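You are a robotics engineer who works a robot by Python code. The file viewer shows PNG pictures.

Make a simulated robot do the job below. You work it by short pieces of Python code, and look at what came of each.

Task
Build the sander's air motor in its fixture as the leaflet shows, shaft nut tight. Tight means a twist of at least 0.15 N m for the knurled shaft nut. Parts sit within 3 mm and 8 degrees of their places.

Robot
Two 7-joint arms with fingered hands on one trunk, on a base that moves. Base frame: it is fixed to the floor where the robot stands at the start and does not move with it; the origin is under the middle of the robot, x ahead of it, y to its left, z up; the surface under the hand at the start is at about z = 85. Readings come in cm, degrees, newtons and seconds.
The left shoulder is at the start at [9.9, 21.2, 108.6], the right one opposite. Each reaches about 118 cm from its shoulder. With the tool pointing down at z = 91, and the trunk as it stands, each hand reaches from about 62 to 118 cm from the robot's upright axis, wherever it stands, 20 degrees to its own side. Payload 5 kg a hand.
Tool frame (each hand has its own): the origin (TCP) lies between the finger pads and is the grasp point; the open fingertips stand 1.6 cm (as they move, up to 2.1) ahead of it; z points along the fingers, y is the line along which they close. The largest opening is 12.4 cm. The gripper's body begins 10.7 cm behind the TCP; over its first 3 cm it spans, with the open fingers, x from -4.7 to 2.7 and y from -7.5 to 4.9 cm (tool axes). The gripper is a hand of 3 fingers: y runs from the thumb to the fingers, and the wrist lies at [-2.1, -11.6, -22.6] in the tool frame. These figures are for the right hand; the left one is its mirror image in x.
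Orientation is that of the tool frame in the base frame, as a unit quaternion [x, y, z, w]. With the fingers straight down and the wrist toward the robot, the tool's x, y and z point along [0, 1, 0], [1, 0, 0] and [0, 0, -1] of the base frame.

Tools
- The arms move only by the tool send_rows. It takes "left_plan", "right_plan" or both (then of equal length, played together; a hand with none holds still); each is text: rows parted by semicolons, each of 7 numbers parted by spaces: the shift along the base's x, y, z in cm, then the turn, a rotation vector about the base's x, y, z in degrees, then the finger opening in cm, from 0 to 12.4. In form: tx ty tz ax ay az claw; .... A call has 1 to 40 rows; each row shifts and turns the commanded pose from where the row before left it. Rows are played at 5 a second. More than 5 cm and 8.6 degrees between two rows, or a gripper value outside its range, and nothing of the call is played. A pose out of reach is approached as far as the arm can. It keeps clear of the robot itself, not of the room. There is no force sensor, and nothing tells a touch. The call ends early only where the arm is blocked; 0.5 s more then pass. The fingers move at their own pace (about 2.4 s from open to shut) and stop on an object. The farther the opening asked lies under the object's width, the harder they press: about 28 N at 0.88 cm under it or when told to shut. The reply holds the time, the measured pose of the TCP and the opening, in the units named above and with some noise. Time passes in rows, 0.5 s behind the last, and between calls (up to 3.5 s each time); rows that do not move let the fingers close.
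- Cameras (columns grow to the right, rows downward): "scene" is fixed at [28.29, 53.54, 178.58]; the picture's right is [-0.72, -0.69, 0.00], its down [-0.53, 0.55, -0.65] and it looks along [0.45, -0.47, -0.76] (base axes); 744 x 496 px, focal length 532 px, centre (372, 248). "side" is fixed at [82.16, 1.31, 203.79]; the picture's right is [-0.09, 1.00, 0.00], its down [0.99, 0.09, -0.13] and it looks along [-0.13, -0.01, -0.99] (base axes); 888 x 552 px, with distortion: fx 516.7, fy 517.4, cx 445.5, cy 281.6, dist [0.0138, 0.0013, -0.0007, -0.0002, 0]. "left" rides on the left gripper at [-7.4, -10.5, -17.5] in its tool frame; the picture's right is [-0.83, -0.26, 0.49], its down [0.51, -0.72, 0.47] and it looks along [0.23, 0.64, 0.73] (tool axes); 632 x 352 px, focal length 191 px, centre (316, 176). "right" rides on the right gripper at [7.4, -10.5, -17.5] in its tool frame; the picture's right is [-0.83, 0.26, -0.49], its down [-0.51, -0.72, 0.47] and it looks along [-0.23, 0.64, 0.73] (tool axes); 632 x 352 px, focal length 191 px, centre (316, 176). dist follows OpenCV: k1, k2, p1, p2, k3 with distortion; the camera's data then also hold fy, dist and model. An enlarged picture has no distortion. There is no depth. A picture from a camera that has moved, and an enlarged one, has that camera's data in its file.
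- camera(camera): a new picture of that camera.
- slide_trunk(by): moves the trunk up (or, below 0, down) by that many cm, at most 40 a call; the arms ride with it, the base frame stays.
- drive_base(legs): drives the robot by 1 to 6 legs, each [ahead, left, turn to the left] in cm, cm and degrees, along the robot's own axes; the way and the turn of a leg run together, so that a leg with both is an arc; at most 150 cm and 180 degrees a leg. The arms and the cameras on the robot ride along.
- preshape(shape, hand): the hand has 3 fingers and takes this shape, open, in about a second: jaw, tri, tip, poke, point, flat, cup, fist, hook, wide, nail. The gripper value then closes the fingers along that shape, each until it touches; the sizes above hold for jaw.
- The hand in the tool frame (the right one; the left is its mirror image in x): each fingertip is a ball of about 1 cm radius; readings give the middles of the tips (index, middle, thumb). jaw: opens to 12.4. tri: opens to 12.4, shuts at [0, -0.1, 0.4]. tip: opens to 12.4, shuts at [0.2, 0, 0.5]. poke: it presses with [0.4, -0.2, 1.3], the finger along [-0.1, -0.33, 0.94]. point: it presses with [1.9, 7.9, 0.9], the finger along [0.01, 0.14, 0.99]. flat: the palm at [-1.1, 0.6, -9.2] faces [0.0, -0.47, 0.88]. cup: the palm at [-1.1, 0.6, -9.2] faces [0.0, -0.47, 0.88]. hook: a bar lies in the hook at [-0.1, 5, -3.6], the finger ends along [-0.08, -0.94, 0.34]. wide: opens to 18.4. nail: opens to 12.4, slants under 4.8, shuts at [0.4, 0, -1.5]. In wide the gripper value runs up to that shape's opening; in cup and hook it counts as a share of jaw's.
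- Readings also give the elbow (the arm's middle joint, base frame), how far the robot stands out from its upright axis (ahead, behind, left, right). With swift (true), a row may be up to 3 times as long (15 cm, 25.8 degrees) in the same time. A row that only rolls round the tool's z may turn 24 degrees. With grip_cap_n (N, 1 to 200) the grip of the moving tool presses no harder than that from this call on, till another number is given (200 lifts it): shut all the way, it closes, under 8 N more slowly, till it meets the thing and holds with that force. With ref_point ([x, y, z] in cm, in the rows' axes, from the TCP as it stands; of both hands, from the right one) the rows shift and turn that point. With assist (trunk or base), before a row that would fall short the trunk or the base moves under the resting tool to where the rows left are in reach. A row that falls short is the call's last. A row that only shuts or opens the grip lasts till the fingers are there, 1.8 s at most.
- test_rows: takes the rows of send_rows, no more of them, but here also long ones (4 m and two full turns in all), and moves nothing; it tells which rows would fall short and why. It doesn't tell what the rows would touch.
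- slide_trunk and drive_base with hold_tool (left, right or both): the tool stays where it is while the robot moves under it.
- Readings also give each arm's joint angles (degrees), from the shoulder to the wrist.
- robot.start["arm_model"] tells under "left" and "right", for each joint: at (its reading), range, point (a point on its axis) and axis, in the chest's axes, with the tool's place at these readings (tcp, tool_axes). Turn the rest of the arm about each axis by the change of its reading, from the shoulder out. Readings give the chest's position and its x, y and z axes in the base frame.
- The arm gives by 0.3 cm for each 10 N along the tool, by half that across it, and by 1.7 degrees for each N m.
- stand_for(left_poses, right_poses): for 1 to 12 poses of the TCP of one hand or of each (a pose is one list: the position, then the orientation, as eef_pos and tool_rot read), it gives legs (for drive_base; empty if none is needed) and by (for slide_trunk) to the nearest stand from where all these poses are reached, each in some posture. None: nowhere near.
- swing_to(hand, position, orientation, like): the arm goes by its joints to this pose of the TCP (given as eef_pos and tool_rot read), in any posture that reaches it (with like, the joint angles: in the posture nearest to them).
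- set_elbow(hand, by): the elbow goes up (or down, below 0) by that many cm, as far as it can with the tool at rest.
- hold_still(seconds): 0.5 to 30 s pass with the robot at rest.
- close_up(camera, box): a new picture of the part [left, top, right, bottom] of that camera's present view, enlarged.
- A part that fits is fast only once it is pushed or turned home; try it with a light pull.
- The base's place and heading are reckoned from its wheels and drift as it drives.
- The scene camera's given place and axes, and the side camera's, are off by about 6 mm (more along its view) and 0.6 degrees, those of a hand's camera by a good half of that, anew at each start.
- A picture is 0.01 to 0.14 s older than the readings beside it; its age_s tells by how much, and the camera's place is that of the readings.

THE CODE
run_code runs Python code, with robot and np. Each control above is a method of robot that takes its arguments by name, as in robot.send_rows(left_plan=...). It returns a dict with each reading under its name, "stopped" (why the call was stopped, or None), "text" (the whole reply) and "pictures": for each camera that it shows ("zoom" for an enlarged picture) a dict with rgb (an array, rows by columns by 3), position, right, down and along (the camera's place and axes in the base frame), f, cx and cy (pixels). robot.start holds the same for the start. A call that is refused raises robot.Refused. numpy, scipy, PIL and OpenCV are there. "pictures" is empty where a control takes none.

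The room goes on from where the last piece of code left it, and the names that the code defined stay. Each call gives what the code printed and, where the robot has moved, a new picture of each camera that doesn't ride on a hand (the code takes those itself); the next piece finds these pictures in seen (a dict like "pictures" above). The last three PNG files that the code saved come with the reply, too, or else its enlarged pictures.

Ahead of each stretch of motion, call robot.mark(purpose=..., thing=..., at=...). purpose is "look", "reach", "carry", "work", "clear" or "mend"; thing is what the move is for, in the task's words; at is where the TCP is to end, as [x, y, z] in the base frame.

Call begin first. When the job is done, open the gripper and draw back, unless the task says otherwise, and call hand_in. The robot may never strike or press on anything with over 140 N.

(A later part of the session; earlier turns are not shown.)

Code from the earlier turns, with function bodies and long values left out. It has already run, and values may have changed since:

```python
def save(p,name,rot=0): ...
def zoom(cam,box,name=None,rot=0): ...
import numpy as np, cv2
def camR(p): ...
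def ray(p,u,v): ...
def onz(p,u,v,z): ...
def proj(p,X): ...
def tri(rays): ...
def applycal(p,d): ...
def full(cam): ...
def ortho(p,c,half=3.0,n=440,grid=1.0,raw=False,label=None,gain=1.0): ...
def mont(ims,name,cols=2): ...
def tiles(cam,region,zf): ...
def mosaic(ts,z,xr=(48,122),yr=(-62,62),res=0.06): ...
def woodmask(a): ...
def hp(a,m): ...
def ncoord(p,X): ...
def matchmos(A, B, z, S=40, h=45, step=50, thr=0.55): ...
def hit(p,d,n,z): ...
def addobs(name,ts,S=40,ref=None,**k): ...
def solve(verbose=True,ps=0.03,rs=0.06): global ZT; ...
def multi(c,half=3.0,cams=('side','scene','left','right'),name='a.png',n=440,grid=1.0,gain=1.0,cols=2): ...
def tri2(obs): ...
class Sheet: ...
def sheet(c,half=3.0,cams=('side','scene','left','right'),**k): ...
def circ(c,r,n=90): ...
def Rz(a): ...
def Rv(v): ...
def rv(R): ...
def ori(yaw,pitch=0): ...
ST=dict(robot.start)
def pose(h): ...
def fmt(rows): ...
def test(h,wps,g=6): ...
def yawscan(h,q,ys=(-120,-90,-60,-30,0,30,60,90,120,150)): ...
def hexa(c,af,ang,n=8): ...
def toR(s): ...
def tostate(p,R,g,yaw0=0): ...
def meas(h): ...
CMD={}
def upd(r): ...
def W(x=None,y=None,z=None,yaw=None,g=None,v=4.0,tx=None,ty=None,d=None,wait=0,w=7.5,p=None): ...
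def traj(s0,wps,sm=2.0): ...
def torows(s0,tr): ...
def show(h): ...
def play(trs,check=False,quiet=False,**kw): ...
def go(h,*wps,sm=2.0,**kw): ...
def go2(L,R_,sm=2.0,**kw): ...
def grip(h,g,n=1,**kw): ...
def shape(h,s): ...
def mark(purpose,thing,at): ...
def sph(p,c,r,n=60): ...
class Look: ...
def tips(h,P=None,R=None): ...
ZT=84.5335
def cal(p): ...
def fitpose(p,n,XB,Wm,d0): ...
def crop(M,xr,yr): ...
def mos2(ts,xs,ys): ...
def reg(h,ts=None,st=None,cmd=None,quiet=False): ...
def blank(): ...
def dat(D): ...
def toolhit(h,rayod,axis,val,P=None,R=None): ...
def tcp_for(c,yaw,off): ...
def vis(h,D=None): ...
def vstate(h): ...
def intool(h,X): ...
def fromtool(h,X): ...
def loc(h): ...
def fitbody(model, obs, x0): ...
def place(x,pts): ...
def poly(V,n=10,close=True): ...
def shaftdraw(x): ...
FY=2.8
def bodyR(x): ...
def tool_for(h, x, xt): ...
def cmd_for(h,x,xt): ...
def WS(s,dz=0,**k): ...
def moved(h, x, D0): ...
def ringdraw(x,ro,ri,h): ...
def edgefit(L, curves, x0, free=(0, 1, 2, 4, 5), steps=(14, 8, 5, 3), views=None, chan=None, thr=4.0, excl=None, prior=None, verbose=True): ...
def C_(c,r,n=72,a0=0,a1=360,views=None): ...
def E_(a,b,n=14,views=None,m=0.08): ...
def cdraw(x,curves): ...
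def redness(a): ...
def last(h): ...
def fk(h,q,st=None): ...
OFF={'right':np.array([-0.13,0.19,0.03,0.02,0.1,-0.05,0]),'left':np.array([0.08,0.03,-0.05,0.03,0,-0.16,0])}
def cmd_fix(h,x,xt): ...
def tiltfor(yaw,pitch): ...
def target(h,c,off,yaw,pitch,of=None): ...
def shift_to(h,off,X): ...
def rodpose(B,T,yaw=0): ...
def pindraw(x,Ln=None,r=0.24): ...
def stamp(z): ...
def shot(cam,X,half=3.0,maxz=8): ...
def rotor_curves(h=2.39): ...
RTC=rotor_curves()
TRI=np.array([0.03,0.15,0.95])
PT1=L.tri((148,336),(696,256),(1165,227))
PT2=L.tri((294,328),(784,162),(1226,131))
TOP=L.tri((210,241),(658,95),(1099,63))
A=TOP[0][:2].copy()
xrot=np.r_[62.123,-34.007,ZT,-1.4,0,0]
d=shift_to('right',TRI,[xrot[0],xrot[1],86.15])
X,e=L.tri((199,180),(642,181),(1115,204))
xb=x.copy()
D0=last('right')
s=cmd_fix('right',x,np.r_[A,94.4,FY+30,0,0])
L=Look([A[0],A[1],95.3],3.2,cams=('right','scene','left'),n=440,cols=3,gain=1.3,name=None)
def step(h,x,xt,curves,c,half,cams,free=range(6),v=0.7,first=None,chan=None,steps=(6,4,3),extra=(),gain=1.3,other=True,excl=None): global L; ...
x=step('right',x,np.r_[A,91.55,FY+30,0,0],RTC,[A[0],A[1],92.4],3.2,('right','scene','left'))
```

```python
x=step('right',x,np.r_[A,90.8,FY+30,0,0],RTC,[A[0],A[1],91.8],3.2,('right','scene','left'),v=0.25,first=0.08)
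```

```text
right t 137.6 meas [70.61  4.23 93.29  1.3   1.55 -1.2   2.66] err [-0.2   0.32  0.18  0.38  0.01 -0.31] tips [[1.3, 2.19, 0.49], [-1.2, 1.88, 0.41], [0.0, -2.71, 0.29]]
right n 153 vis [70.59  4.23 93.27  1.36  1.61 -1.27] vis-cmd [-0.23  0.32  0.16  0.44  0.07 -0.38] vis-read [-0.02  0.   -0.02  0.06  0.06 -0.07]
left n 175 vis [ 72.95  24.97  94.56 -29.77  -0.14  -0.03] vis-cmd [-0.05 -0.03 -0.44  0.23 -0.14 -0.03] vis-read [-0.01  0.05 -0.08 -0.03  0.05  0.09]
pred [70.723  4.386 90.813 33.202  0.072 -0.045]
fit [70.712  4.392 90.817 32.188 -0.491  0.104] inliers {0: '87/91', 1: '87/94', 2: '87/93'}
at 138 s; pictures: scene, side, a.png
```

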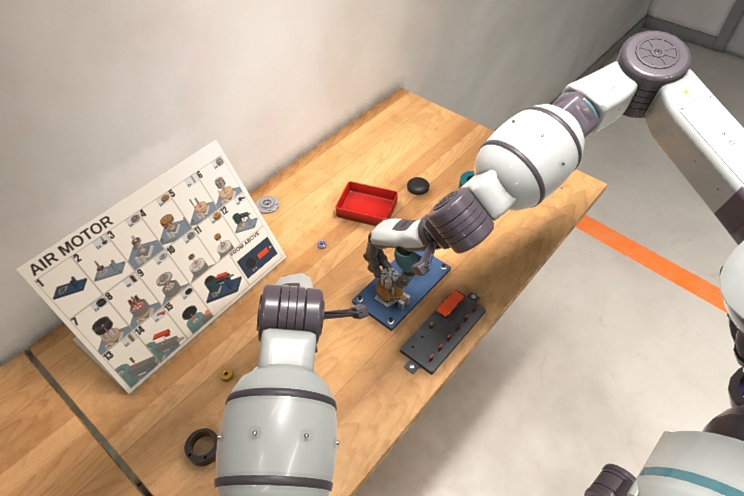

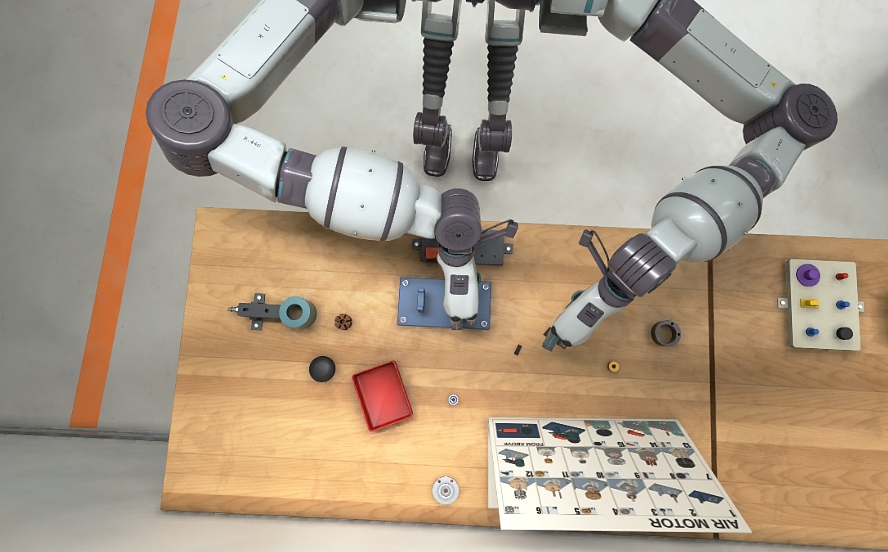

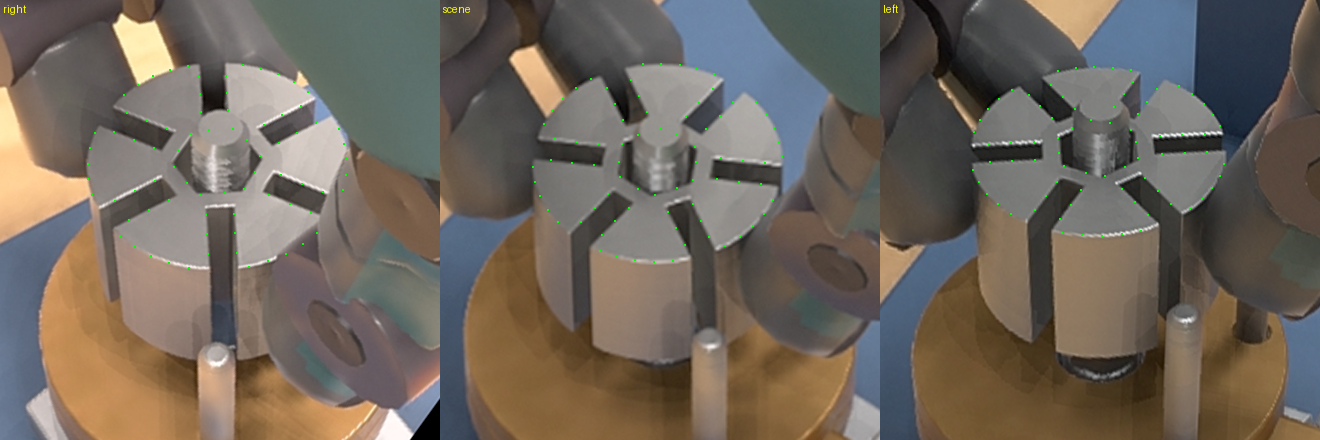

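```python
x=step('right',x,np.r_[A+[0.02,0],88.87,32.5,0,0],RTC,[A[0],A[1],90.5],3.6,('right','scene','left'),v=0.45,first=0.3,steps=(10,6,4,3))
```

```text
right t 139.3 meas [70.63  3.98 91.36  1.3   1.96 -0.95  2.7 ] err [-0.2   0.1   0.2   0.07 -0.09  0.03] tips [[1.3, 2.19, 0.49], [-1.2, 1.88, 0.41], [0.0, -2.71, 0.29]]
right n 154 vis [70.66  4.15 91.48  1.35  1.98 -0.98] vis-cmd [-0.16  0.27  0.32  0.12 -0.07 -0.  ] vis-read [ 0.03  0.17  0.12  0.05  0.02 -0.03]
left n 170 vis [ 72.92  24.96  94.6  -29.78  -0.15  -0.06] vis-cmd [-0.08 -0.04 -0.4   0.22 -0.15 -0.06] vis-read [-0.01  0.04 -0.07 -0.04  0.05  0.06]
pred [70.779  4.326 89.026 32.184 -0.128  0.387]
fit [70.781  4.319 89.035 31.844 -0.546 -0.234] inliers {0: '79/80', 1: '101/102', 2: '91/97'}
at 139 s; pictures: scene, side, a.png
```

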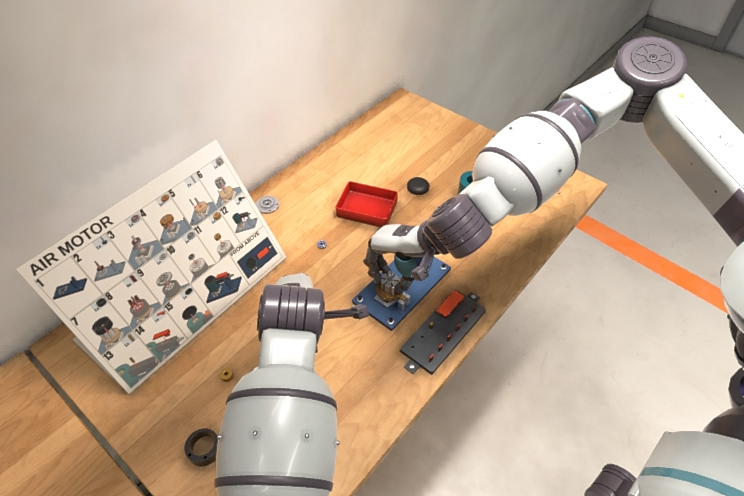

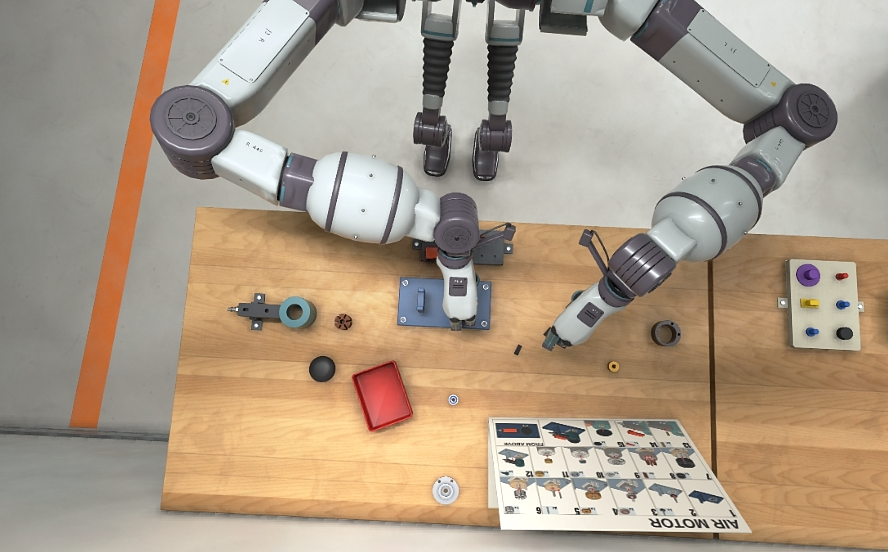

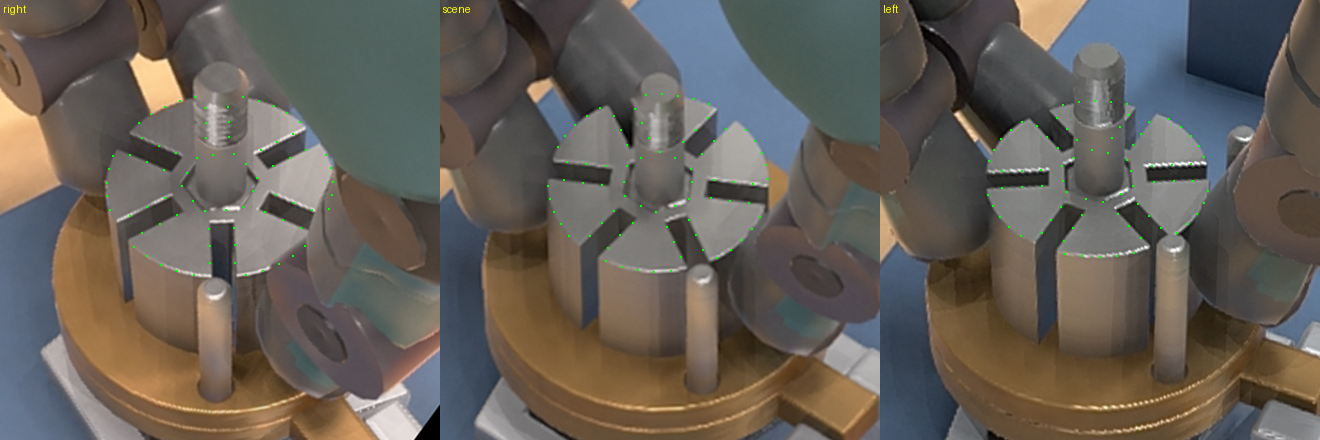

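```python
mark('clear','rotor',[68,-17,96])
r=go('right',W(d=[0,0,0.15],g=4.6,wait=2),sm=1,quiet=True,grip_cap_n=200)
r=shape('left','tri')
CY=np.array([72.82,50.37]);TRIL=np.array([0.19,0.17,0.7])
s=target('left',[CY[0],CY[1],85.95],TRIL,-52,-1.3,np.array([-0.12,0.0,-0.1,0.1,0,-0.1,0]));print(s)
mark('reach','cylinder',s)
r=go2([WS(s,7,g=8,v=3.5),WS(s,0,g=7.2,v=1.3)],[W(z=97.2,v=2),W(68,-17,96,yaw=35,tx=0,ty=0,v=3)],check=True)
print(ST['left_elbow'],ST['left_joint angles'],ST['right_elbow'])
loc('left');print(shift_to('left',TRIL,[CY[0],CY[1],85.95]))
def pol(r,a,z): return [r*np.cos(np.radians(a)),r*np.sin(np.radians(a)),z]
CYC=[C_([0,0,2.42],2.885,120),C_([0.258,0,2.42],2.12,90)]+[C_(pol(2.41,a,2.42),0.31,24) for a in(145,215)]
L=Look([CY[0],CY[1],86.5],5,cams=('left','side','scene'),n=440,cols=3,gain=1.8,name=None)
xc=edgefit(L,CYC,np.r_[CY,ZT,-55.25,0,0],free=(0,1,3),steps=(8,5,3),views=(0,1));L.plot(draw=cdraw(xc,CYC))
```

```text
left t 142.6 meas [ 72.95  24.92  94.64 -29.74  -0.2   -0.12  11.71] err [-0.05 -0.08 -0.36  0.26 -0.2  -0.12] tips [[-1.15, 6.99, 0.42], [1.35, 6.86, 0.46], [-0.05, -6.89, 0.29]]
[ 72.676  50.399  86.746 -52.1    -1.024  -0.7    11.7  ]
left t 146.0 meas [ 72.66  50.2   86.64 -51.93  -0.83  -0.41   7.23] err [-0.02 -0.2  -0.11  0.17  0.19  0.29] tips [[-1.22, 4.67, 0.53], [1.22, 4.59, 0.54], [-0.03, -4.73, 0.34]]
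right t 146.0 meas [ 67.84 -16.86  96.35  35.13  -0.16  -0.3    4.64] err [-0.16  0.14  0.35  0.13 -0.16 -0.3 ] tips [[1.19, 3.23, 0.52], [-1.27, 3.27, 0.51], [-0.01, -3.42, 0.29]]
[23.21, 66.43, 108.83] [91.5, 74.4, -58.9, 88.2, 108.8, -62.9, -46.8] [33.91, -60.9, 122.78]
left n 186 vis [ 72.46  50.48  86.48 -51.98  -0.84  -0.39] vis-cmd [-0.21  0.08 -0.27  0.12  0.19  0.31] vis-read [-0.2   0.28 -0.16 -0.05 -0.01  0.02]
[ 0.098 -0.082  0.17 ]
fit [ 72.805  50.391  84.534 -54.411   0.      0.   ] inliers {0: '111/117', 1: '63/75'}
at 146 s; pictures: scene, side, a.png
```

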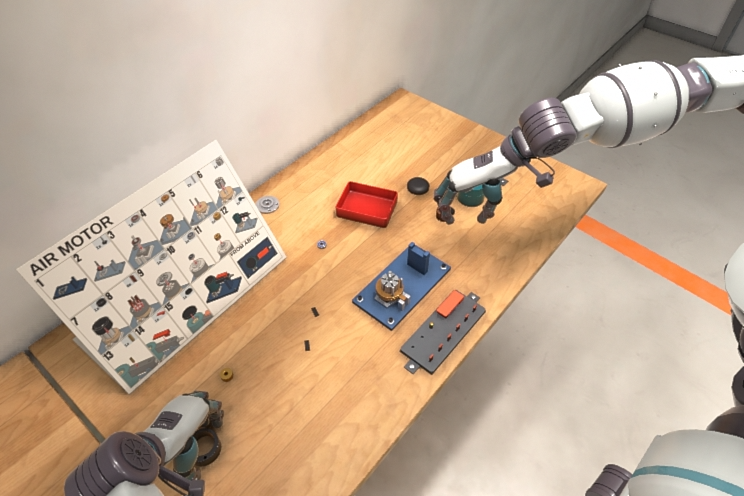

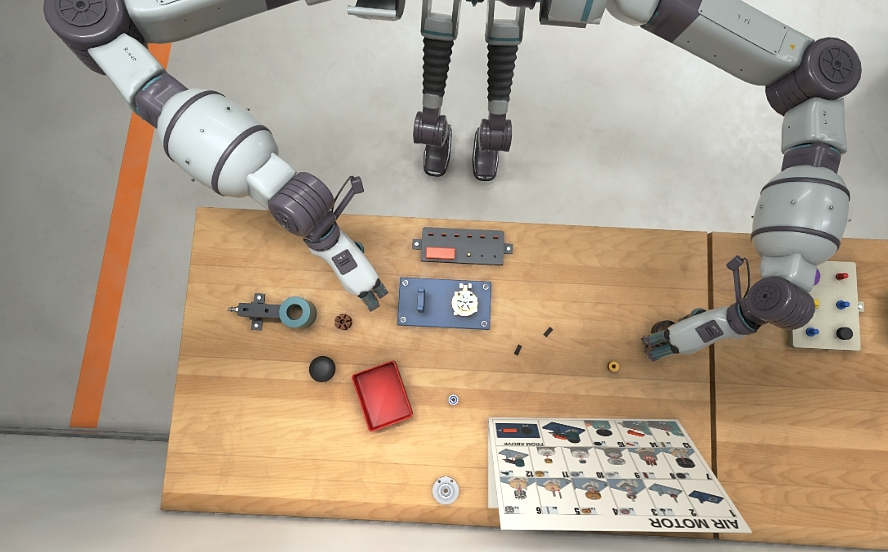

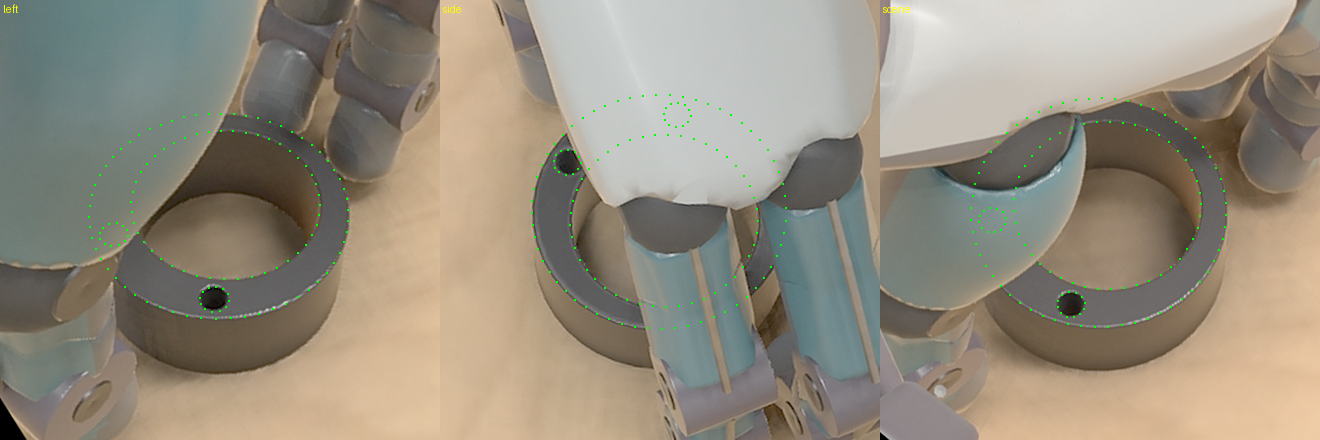

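```python
r=go('left',W(d=[0.1,-0.08,0.25],g=6.4,v=0.3),sm=1,quiet=True,grip_cap_n=18)
r=grip('left',0,n=3,grip_cap_n=18)
mark('carry','cylinder',[A[0],A[1],91.3])
r=go('left',W(d=[0,0,2.2],v=0.9))
loc('left');loc('right')
L=Look([CY[0],CY[1],88.5],4.2,cams=('left','side','scene'),n=440,cols=3,gain=1.8,name=None)
x=edgefit(L,CYC,np.r_[CY,ZT+2.1,-55,0,0],free=range(6),steps=(20,14,8,5,3));L.plot(draw=cdraw(x,CYC));print(intool('left',x[:3]))
LF=Look([A[0],A[1],91.4],3.3,cams=('side','scene','right'),n=440,cols=3,gain=1.0,name=None)
xrot=edgefit(LF,RTC,np.r_[70.76,4.33,89.04,32,0,0],free=range(6),steps=(6,4,3));LF.plot('b.png',draw=cdraw(xrot,RTC)+[PT1[0],PT2[0],TOP[0]])
```

```text
left t 148.4 meas [ 72.77  50.31  86.6  -52.08  -1.05  -0.48   4.95] err [-0.01 -0.01 -0.4   0.02 -0.02  0.22] tips [[-1.19, 3.49, 0.51], [1.16, 3.58, 0.5], [-0.07, -3.66, 0.45]]
left t 150.0 meas [ 72.84  50.19  88.58 -52.08  -1.05  -0.48   4.95] err [ 0.06 -0.13 -0.62  0.02 -0.02  0.22] tips [[-1.19, 3.49, 0.51], [1.16, 3.58, 0.5], [-0.07, -3.66, 0.45]]
left n 190 vis [ 72.59  50.48  88.57 -51.98  -1.07  -0.48] vis-cmd [-0.19  0.16 -0.62  0.12 -0.04  0.22] vis-read [-0.25  0.29 -0.01  0.1  -0.02 -0.  ]
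right n 171 vis [ 67.89 -16.86  96.24  35.14   0.09  -0.35] vis-cmd [-0.11  0.14  0.24  0.14  0.09 -0.35] vis-read [-0.01 -0.05  0.04  0.01  0.25 -0.05]
fit [ 72.831  50.315  86.547 -55.623  -0.13   -0.095] inliers {0: '112/120', 1: '66/83', 2: '111/120'}
[0.097 0.241 2.03 ]
fit [70.743  4.375 89.033 31.891  0.081 -0.623] inliers {0: '90/100', 1: '103/106', 2: '87/91'}
at 150 s; pictures: scene, side, a.png, b.png
```

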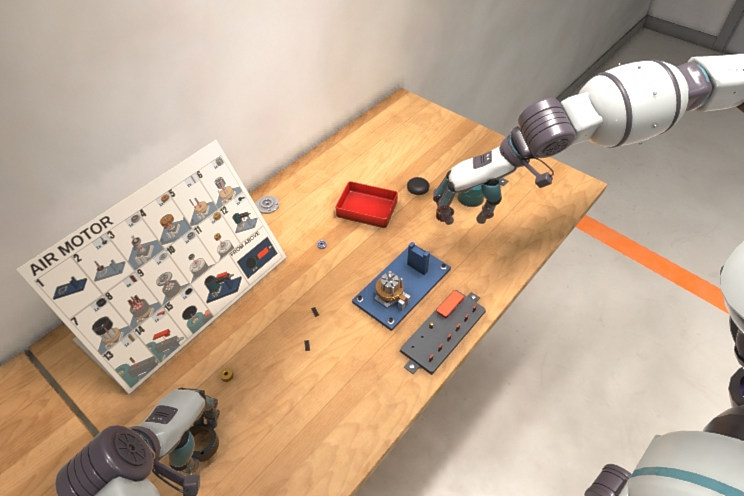

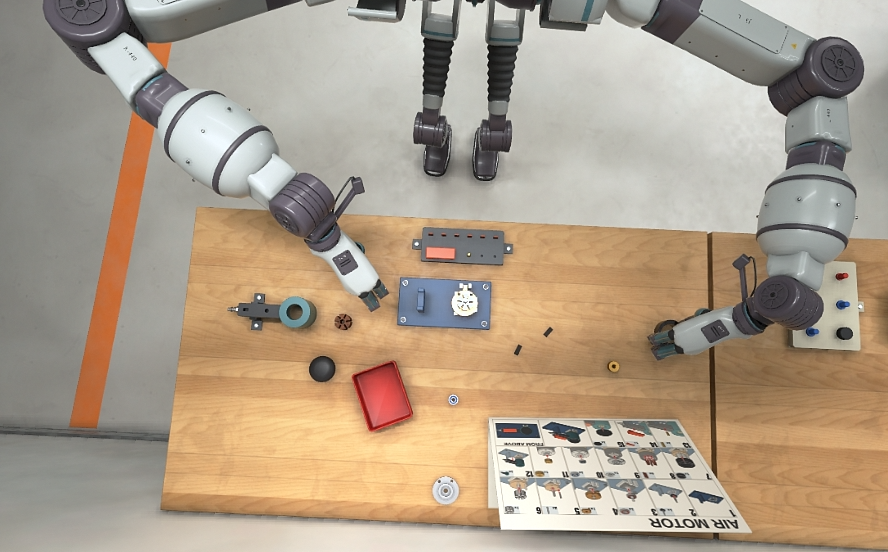

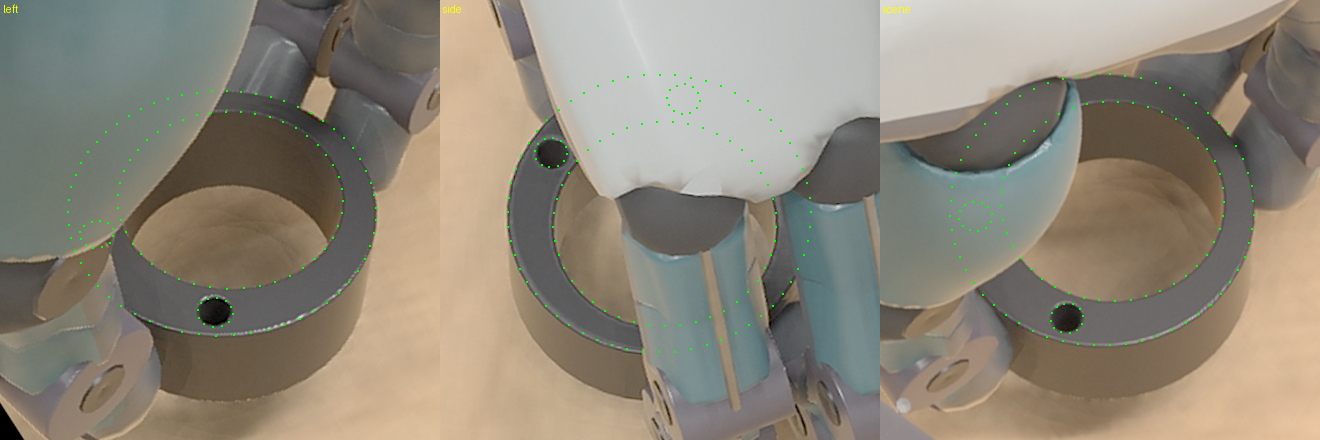

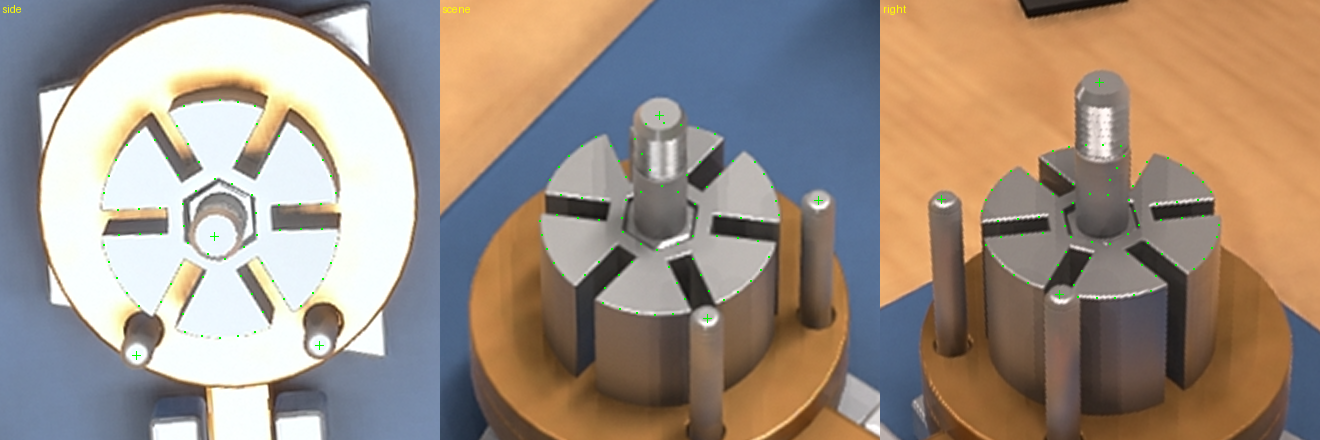

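```python
CT=np.array([70.767,4.35]);CYAW=3.25
xb=x.copy();D0=last('left')
OFF['left']=np.array([0.05,0.03,-0.25,0.1,0,-0.1,0])
s=cmd_fix('left',x,np.r_[CT,92.6,CYAW,0,0]);print(s)
r=go('left',W(d=[0,-3,4.5],v=2.2),W(s[0],s[1]+13,s[2]+3.2,yaw=s[3]-12,v=3.8),WS(s,3,v=3),WS(s,v=0.9),sm=3,check=True)
print(ST['left_elbow'])
loc('left');loc('right');x=moved('left',xb,D0);print(x)
L=Look([A[0],A[1],93.3],4.4,cams=('left','right','side'),n=440,cols=3,gain=1.7,name=None)
x=edgefit(L,CYC,x,free=range(6),steps=(8,5,3),views=(0,1));L.plot(draw=cdraw(x,CYC)+[PT1[0],PT2[0]]);print(intool('left',x[:3]))
```

```text
[70.454  4.2   94.876  6.791 -0.152 -0.905  0.   ]
left t 154.8 meas [70.63  3.89 94.42  6.65 -0.28 -0.83  4.95] err [ 0.18 -0.31 -0.46 -0.14 -0.12  0.08] tips [[-1.19, 3.49, 0.51], [1.16, 3.58, 0.5], [-0.07, -3.66, 0.45]]
[48.29, 46.88, 106.78]
left n 145 vis [70.71  3.79 94.3   6.63 -0.43 -0.85] vis-cmd [ 0.26 -0.41 -0.57 -0.16 -0.28  0.05] vis-read [ 0.08 -0.1  -0.12 -0.01 -0.15 -0.02]
right n 102 vis [ 67.89 -16.94  96.21  35.13   0.1   -0.33] vis-cmd [-0.11  0.06  0.21  0.13  0.1  -0.33] vis-read [-0.01 -0.06  0.05  0.    0.26 -0.02]
[70.97   3.902 92.278  2.991 -0.271  0.153]
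fit [70.982  3.914 92.243  2.791 -0.201  0.141] inliers {0: '124/130', 1: '127/136'}
[0.108 0.254 2.064]
at 155 s; pictures: scene, side, a.png
```

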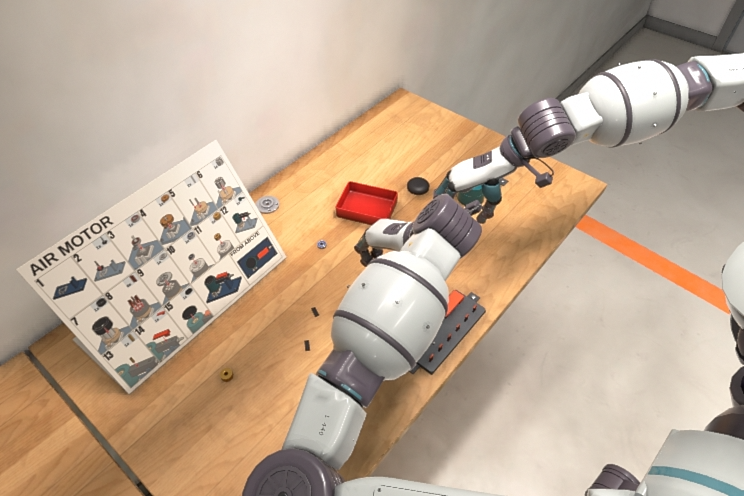

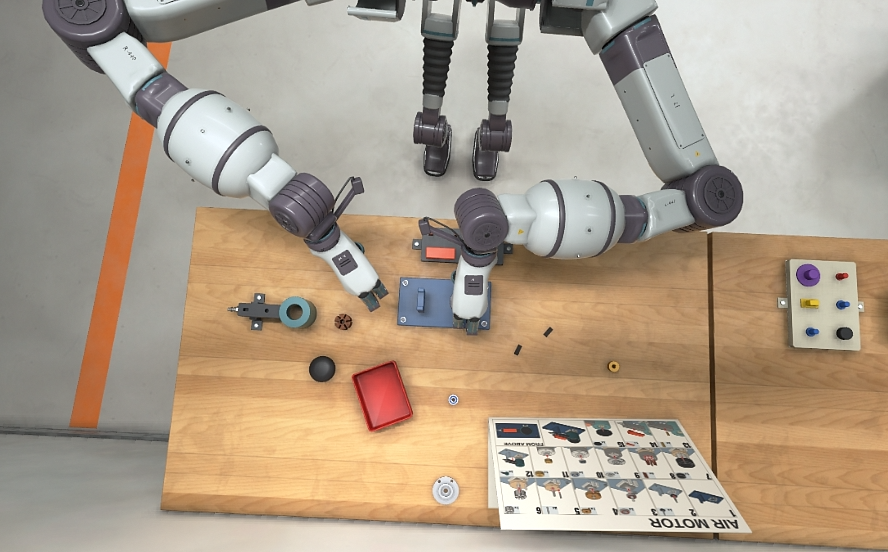

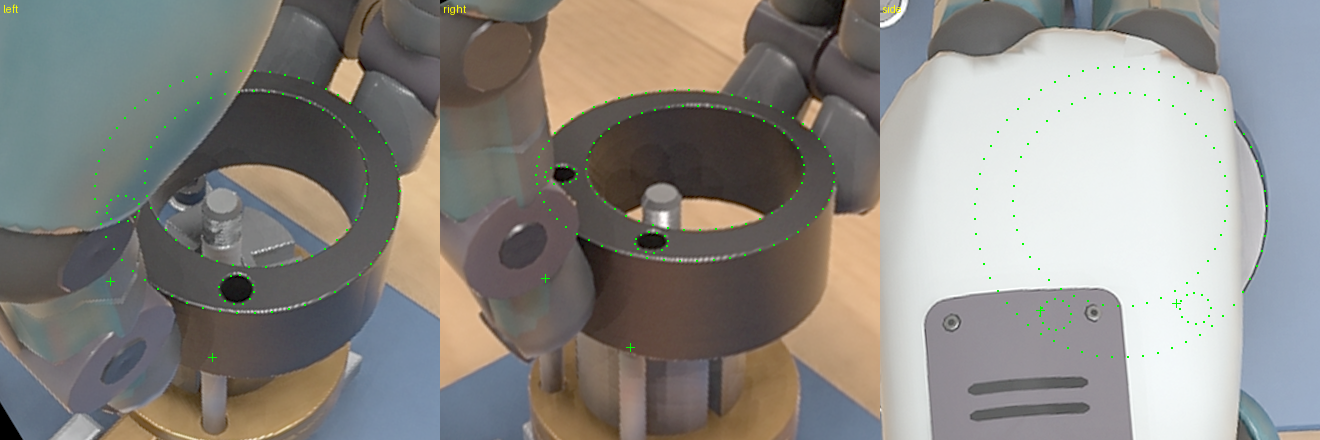

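```python
x=step('left',x,np.r_[CT,92.2,CYAW,0,0],CYC,[A[0],A[1],93.0],4.2,('left','right'),v=0.25,gain=1.7,extra=[PT1[0],PT2[0]])
print(place(x,[pol(2.41,145,0),pol(2.41,215,0)]),PT1[0],PT2[0])
```

```text
left t 156.0 meas [70.27  4.61 94.47  7.06 -0.17 -1.23  4.95] err [ 0.03 -0.02 -0.36 -0.19 -0.23 -0.18] tips [[-1.19, 3.49, 0.51], [1.16, 3.58, 0.5], [-0.07, -3.66, 0.45]]
left n 145 vis [70.36  4.28 94.37  7.11 -0.09 -1.24] vis-cmd [ 0.12 -0.35 -0.46 -0.13 -0.14 -0.19] vis-read [ 0.09 -0.33 -0.1   0.06  0.08 -0.01]
right n 109 vis [ 67.89 -16.91  96.21  35.12   0.09  -0.32] vis-cmd [-0.11  0.09  0.21  0.12  0.09 -0.32] vis-read [-0.01 -0.04  0.05 -0.01  0.25 -0.01]
pred [70.642  4.412 92.314  3.274  0.131 -0.246]
fit [70.638  4.408 92.321  3.339  0.069 -0.244] inliers {0: '110/111', 1: '126/133'}
[[68.587  5.673 92.314]
 [68.748  2.913 92.312]] [68.718  5.612 91.95 ] [68.874  2.865 91.943]
at 156 s; pictures: scene, side, a.png
```

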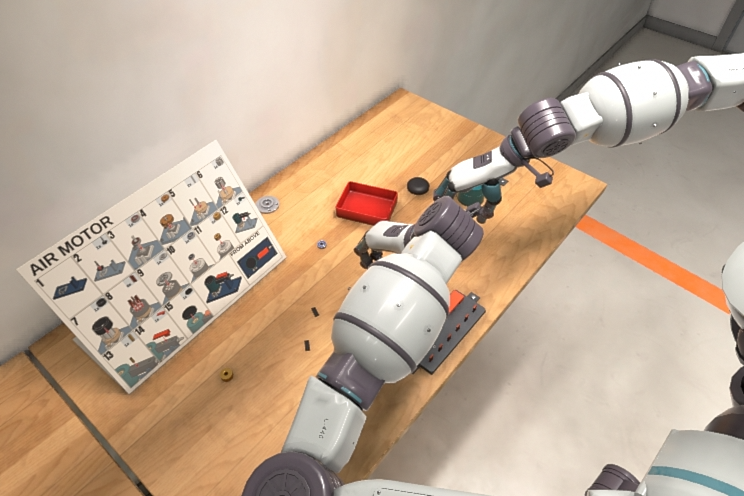

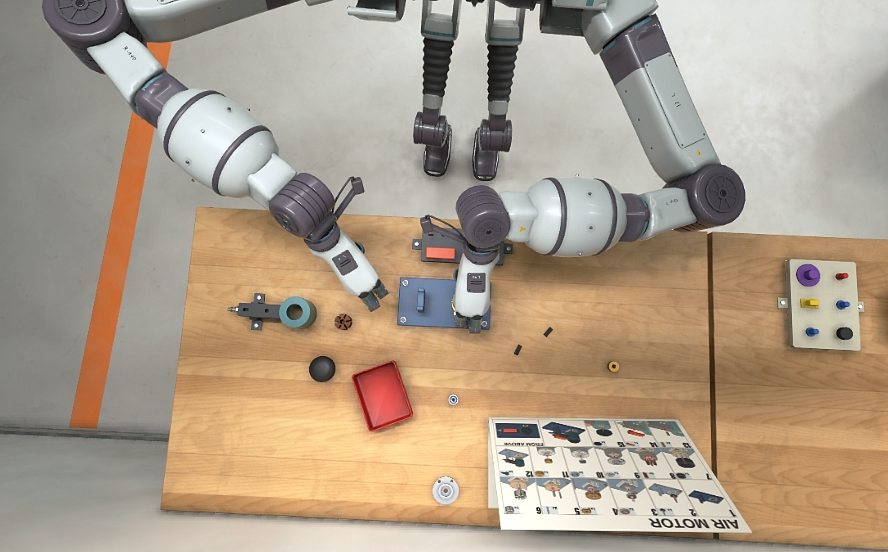

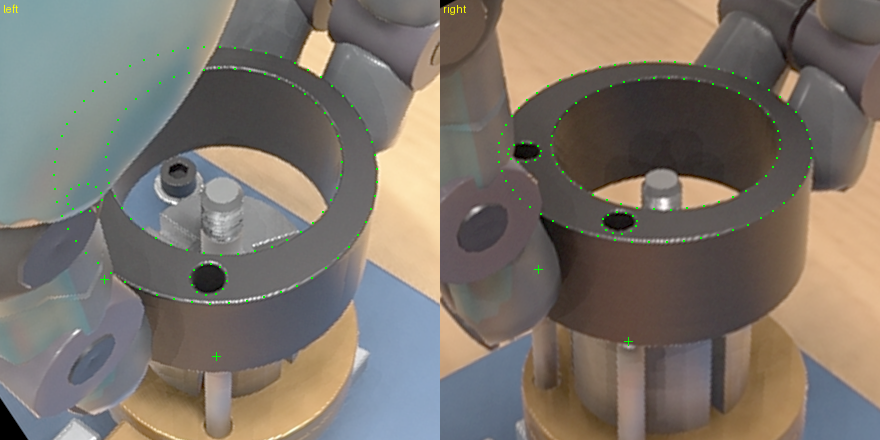

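```python
x=step('left',x,np.r_[CT,92.02,CYAW,0,0],CYC,[A[0],A[1],93.0],4.2,('left','right'),v=0.2,gain=1.7,extra=[PT1[0],PT2[0]],first=0.08)
print(place(x,[pol(2.41,145,0),pol(2.41,215,0)])-[PT1[0],PT2[0]])
```

```text
left t 157.2 meas [70.36  4.52 94.13  7.06 -0.44 -0.84  4.95] err [-0.01 -0.05 -0.4  -0.1  -0.42 -0.03] tips [[-1.19, 3.49, 0.51], [1.16, 3.58, 0.5], [-0.07, -3.66, 0.45]]
left n 142 vis [70.54  4.23 93.98  7.13 -0.4  -0.85] vis-cmd [ 0.17 -0.34 -0.55 -0.03 -0.38 -0.04] vis-read [ 0.18 -0.29 -0.15  0.07  0.04 -0.01]
right n 110 vis [ 67.88 -16.93  96.22  35.13   0.1   -0.33] vis-cmd [-0.12  0.07  0.22  0.13  0.1  -0.33] vis-read [-0.01 -0.05  0.06 -0.    0.25 -0.02]
pred [70.81   4.355 91.93   3.353 -0.243  0.149]
fit [70.794  4.35  91.948  3.604 -0.217  0.224] inliers {0: '110/119', 1: '141/146'}
[[ 0.019 -0.007  0.001]
 [ 0.037 -0.019  0.018]]
at 157 s; pictures: scene, side, a.png
```

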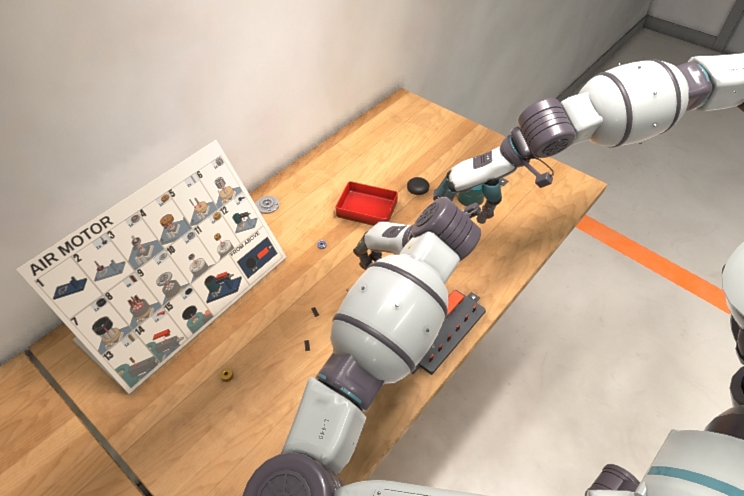

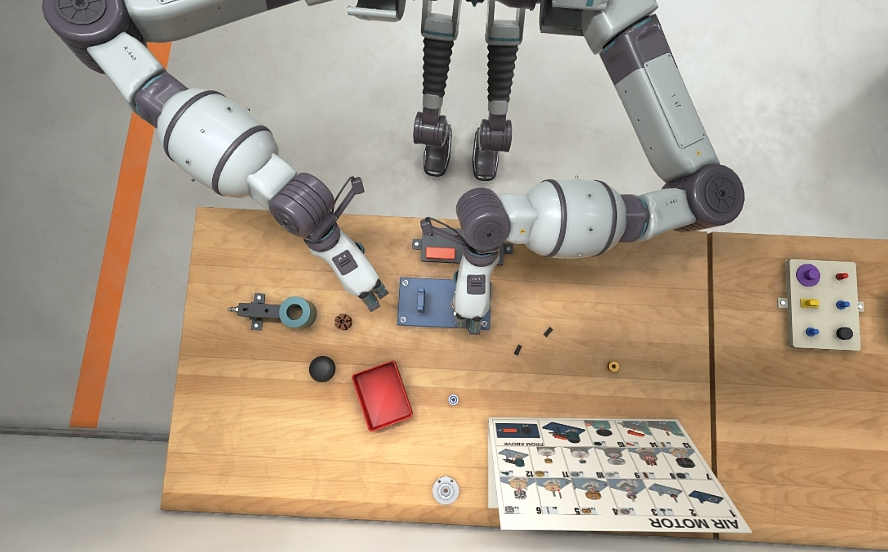

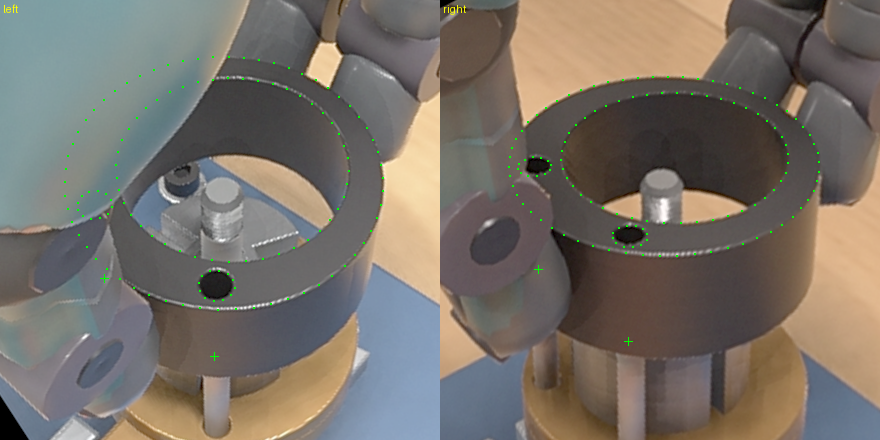

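```python
x=step('left',x,np.r_[CT+[-0.01,0],91.1,CYAW,0,0],CYC,[A[0],A[1],92.0],4.2,('left','right'),v=0.25,gain=1.7,first=0.2)
```

```text
left t 158.6 meas [70.39  4.49 93.29  6.65 -0.01 -1.22  4.95] err [ 0.06 -0.07 -0.39 -0.16 -0.21 -0.19] tips [[-1.19, 3.49, 0.51], [1.16, 3.58, 0.5], [-0.07, -3.66, 0.45]]
left n 138 vis [70.53  4.22 93.16  6.64 -0.05 -1.16] vis-cmd [ 0.2  -0.34 -0.52 -0.17 -0.25 -0.13] vis-read [ 0.14 -0.27 -0.13 -0.01 -0.04  0.06]
right n 109 vis [ 67.88 -16.92  96.22  35.12   0.09  -0.33] vis-cmd [-0.12  0.08  0.22  0.12  0.09 -0.33] vis-read [-0.02 -0.05  0.06 -0.01  0.25 -0.02]
pred [70.791  4.351 91.13   3.115  0.137 -0.092]
fit [70.803  4.355 91.117  2.928  0.087 -0.19 ] inliers {0: '110/114', 1: '118/124'}
at 159 s; pictures: scene, side, a.png
```

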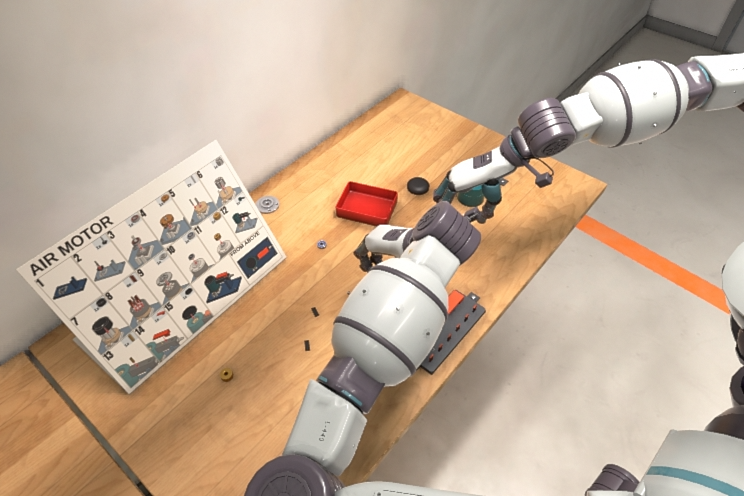

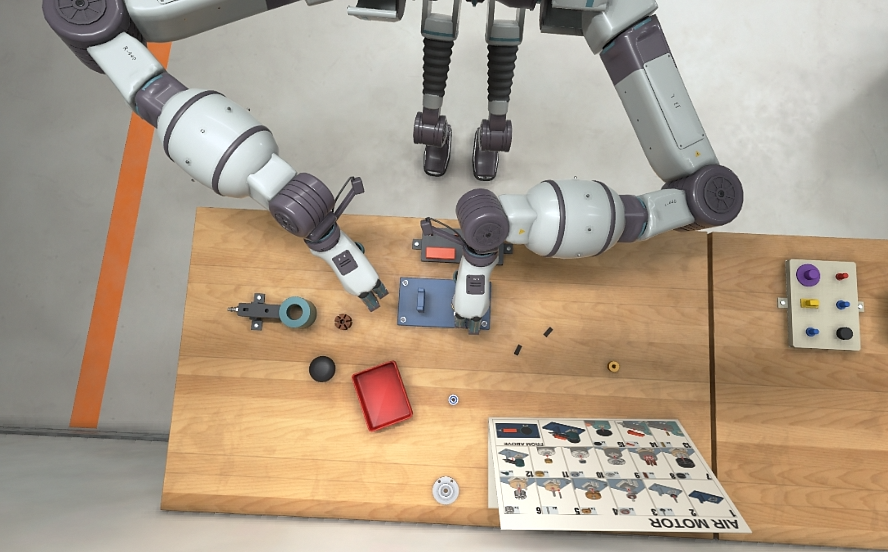

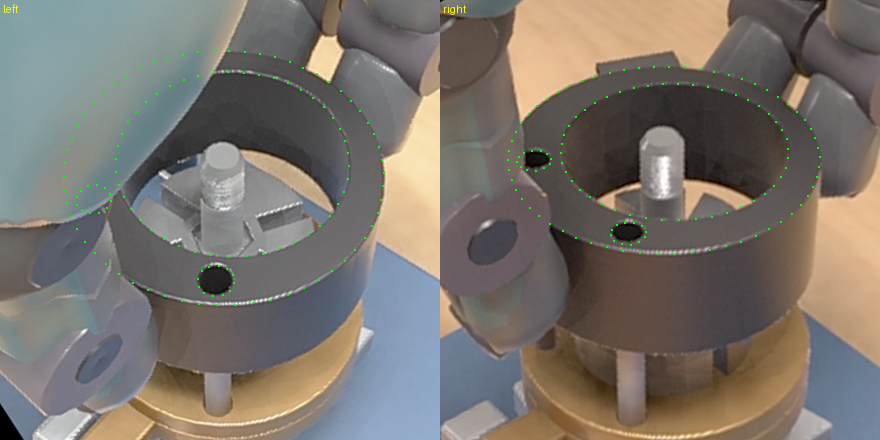

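```python
x=step('left',x,np.r_[CT+[-0.02,0],88.85,3.1,0,0],CYC,[A[0],A[1],90.5],4.2,('left','right'),v=0.45,gain=1.7,first=0.3,steps=(10,6,4,3))
```

```text
left t 160.4 meas [70.41  4.63 91.39  7.22 -0.   -1.22  4.95] err [ 0.13  0.07 -0.03  0.24 -0.12 -0.38] tips [[-1.19, 3.49, 0.51], [1.23, 3.42, 0.49], [-0.07, -3.66, 0.45]]
left n 113 vis [70.46  4.34 91.07  7.19 -0.07 -1.22] vis-cmd [ 0.18 -0.22 -0.35  0.21 -0.19 -0.38] vis-read [ 0.05 -0.29 -0.32 -0.03 -0.07  0.  ]
right n 103 vis [ 67.87 -16.94  96.23  35.12   0.1   -0.35] vis-cmd [-0.13  0.06  0.23  0.12  0.1  -0.35] vis-read [-0.01 -0.05  0.05 -0.01  0.26 -0.04]
pred [70.735  4.476 89.023  3.477  0.056 -0.244]
fit [70.737  4.459 89.034  3.88   0.1   -0.109] inliers {0: '102/108', 1: '120/129'}
at 160 s; pictures: scene, side, a.png
```

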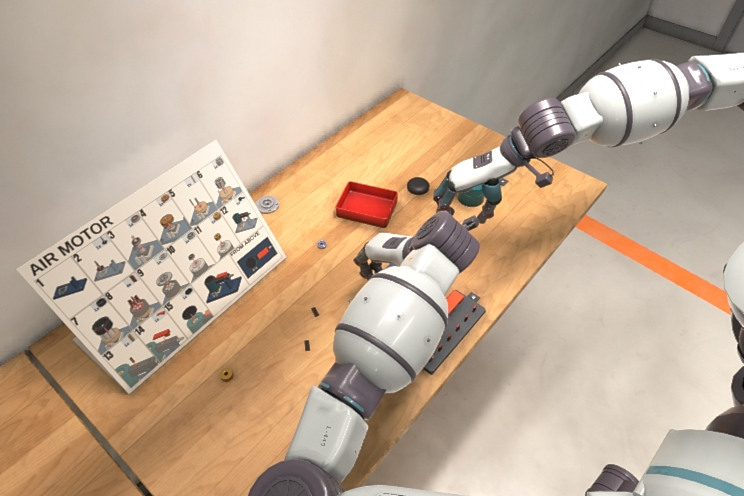

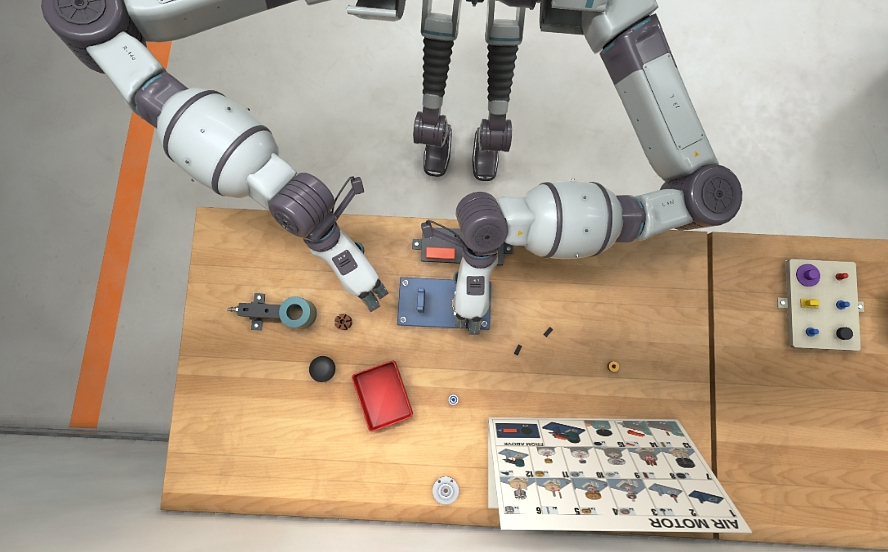

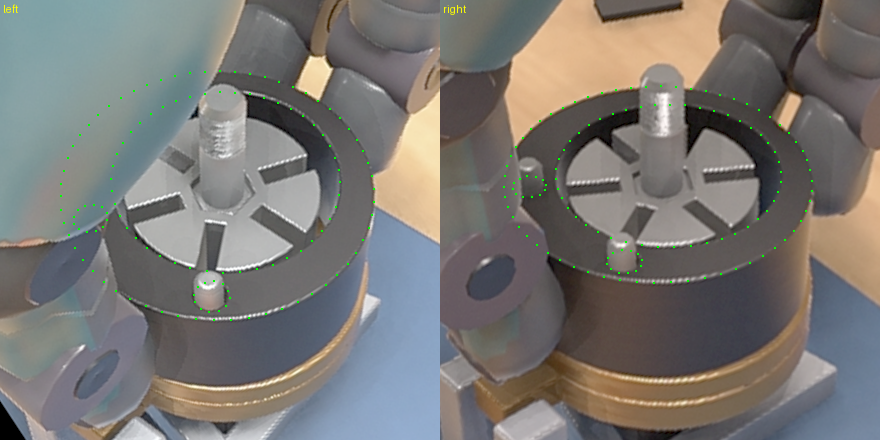

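```python
VN=np.array([[54.617,10.107],[54.771,7.094],[54.916,4.074],[55.069,1.069],[55.215,-1.953],[55.362,-4.955]])
mark('clear','cylinder',[74,26,90])
r=go('left',W(d=[0,-0.08,0.15],g=7.0,wait=2),sm=1,quiet=True,grip_cap_n=200)
r=shape('right','tip')
PINCH=np.array([-0.03,0.22,1.0])
OFFK=np.array([-0.12,0.42,0.2,0.2,-0.05,-0.35,0])
s=target('right',[VN[0,0],VN[0,1],87.0],PINCH,-7,-2.5,OFFK);print(s)
t=tiltfor(-50,-14)
mark('reach','vane',s)
tl=traj(CMD['left'],[W(z=97.5,v=2),W(73,19,97,yaw=-25,v=3.5),W(75,25,90.5,yaw=-50,g=5,v=3,**t)])
tr=traj(CMD['right'],[W(g=8,wait=2),W(60,-6,95,yaw=15,g=4,v=2.5),WS(s,4,g=1.9,v=2.5),WS(s,0.8,g=1.5,v=1.0)])
print(len(tl),len(tr))
r=play({'left':tl,'right':tr},check=True)
print(ST['left_elbow'],ST['right_elbow'],ST['right_joint angles'])
loc('right');loc('left');print(shift_to('right',PINCH,[VN[0,0],VN[0,1],87.0]))
LF=Look([A[0],A[1],91.4],3.6,cams=('side','scene','left'),n=440,cols=3,gain=1.0,name=None)
xrot=edgefit(LF,RTC,xrot,free=range(6),steps=(8,6,4,3));xcy=edgefit(LF,CYC,np.r_[70.74,4.4,89.03,3.5,0,0],free=range(6),steps=(8,6,4,3));LF.plot('b.png',draw=cdraw(xrot,RTC)+cdraw(xcy,CYC))
L=Look([VN[0,0],VN[0,1],87.3],2.6,cams=('right','scene','left'),n=400,cols=3,gain=1.5)
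```

```text
right t 164.3 meas [ 67.88 -16.88  96.18  35.13  -0.16  -0.3   11.26] err [-0.12  0.12  0.18  0.13 -0.16 -0.3 ] tips [[0.12, 7.15, 0.27], [-1.28, -0.36, -5.4], [-0.05, -7.25, 0.18]]
[54.479  9.749 87.789 -7.2   -0.255 -2.131 11.3  ]
14 23
left t 170.3 meas [ 74.85  24.71  90.11 -49.92 -10.87  -9.1    5.1 ] err [-0.15 -0.29 -0.39  0.08 -0.14 -0.1 ] tips [[-1.21, 3.46, 0.49], [1.19, 3.57, 0.43], [-0.04, -3.61, 0.25]]
right t 170.3 meas [54.32 10.08 88.62 -7.06 -0.21 -2.02  1.43] err [-0.16  0.33  0.03  0.14  0.05  0.11] tips [[0.35, 1.82, 0.59], [-1.33, -0.43, -5.69], [-0.03, -1.94, 0.4]]
[28.92, 63.66, 106.44] [55.04, -31.05, 123.59] [133.9, 15.7, -106.2, 130.3, -123.4, 94.3, -56.2]
right n 151 vis [54.23 10.3  88.58 -6.95 -0.06 -2.21] vis-cmd [-0.25  0.55 -0.01  0.25  0.19 -0.08] vis-read [-0.09  0.22 -0.04  0.1   0.15 -0.19]
left n 114 vis [ 74.76  24.99  89.81 -49.83 -10.81  -9.09] vis-cmd [-0.24 -0.01 -0.69  0.17 -0.09 -0.09] vis-read [-0.09  0.28 -0.3   0.08  0.05  0.01]
[ 0.136 -0.138 -0.589]
fit [70.768  4.339 89.056 31.823 -0.6   -0.305] inliers {0: '110/114', 1: '94/95', 2: '84/92'}
fit [70.727  4.338 89.059  2.302 -0.126 -0.081] inliers {0: '103/132', 1: '134/145', 2: '133/146'}
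at 170 s; pictures: scene, side, b.png, a.png
```

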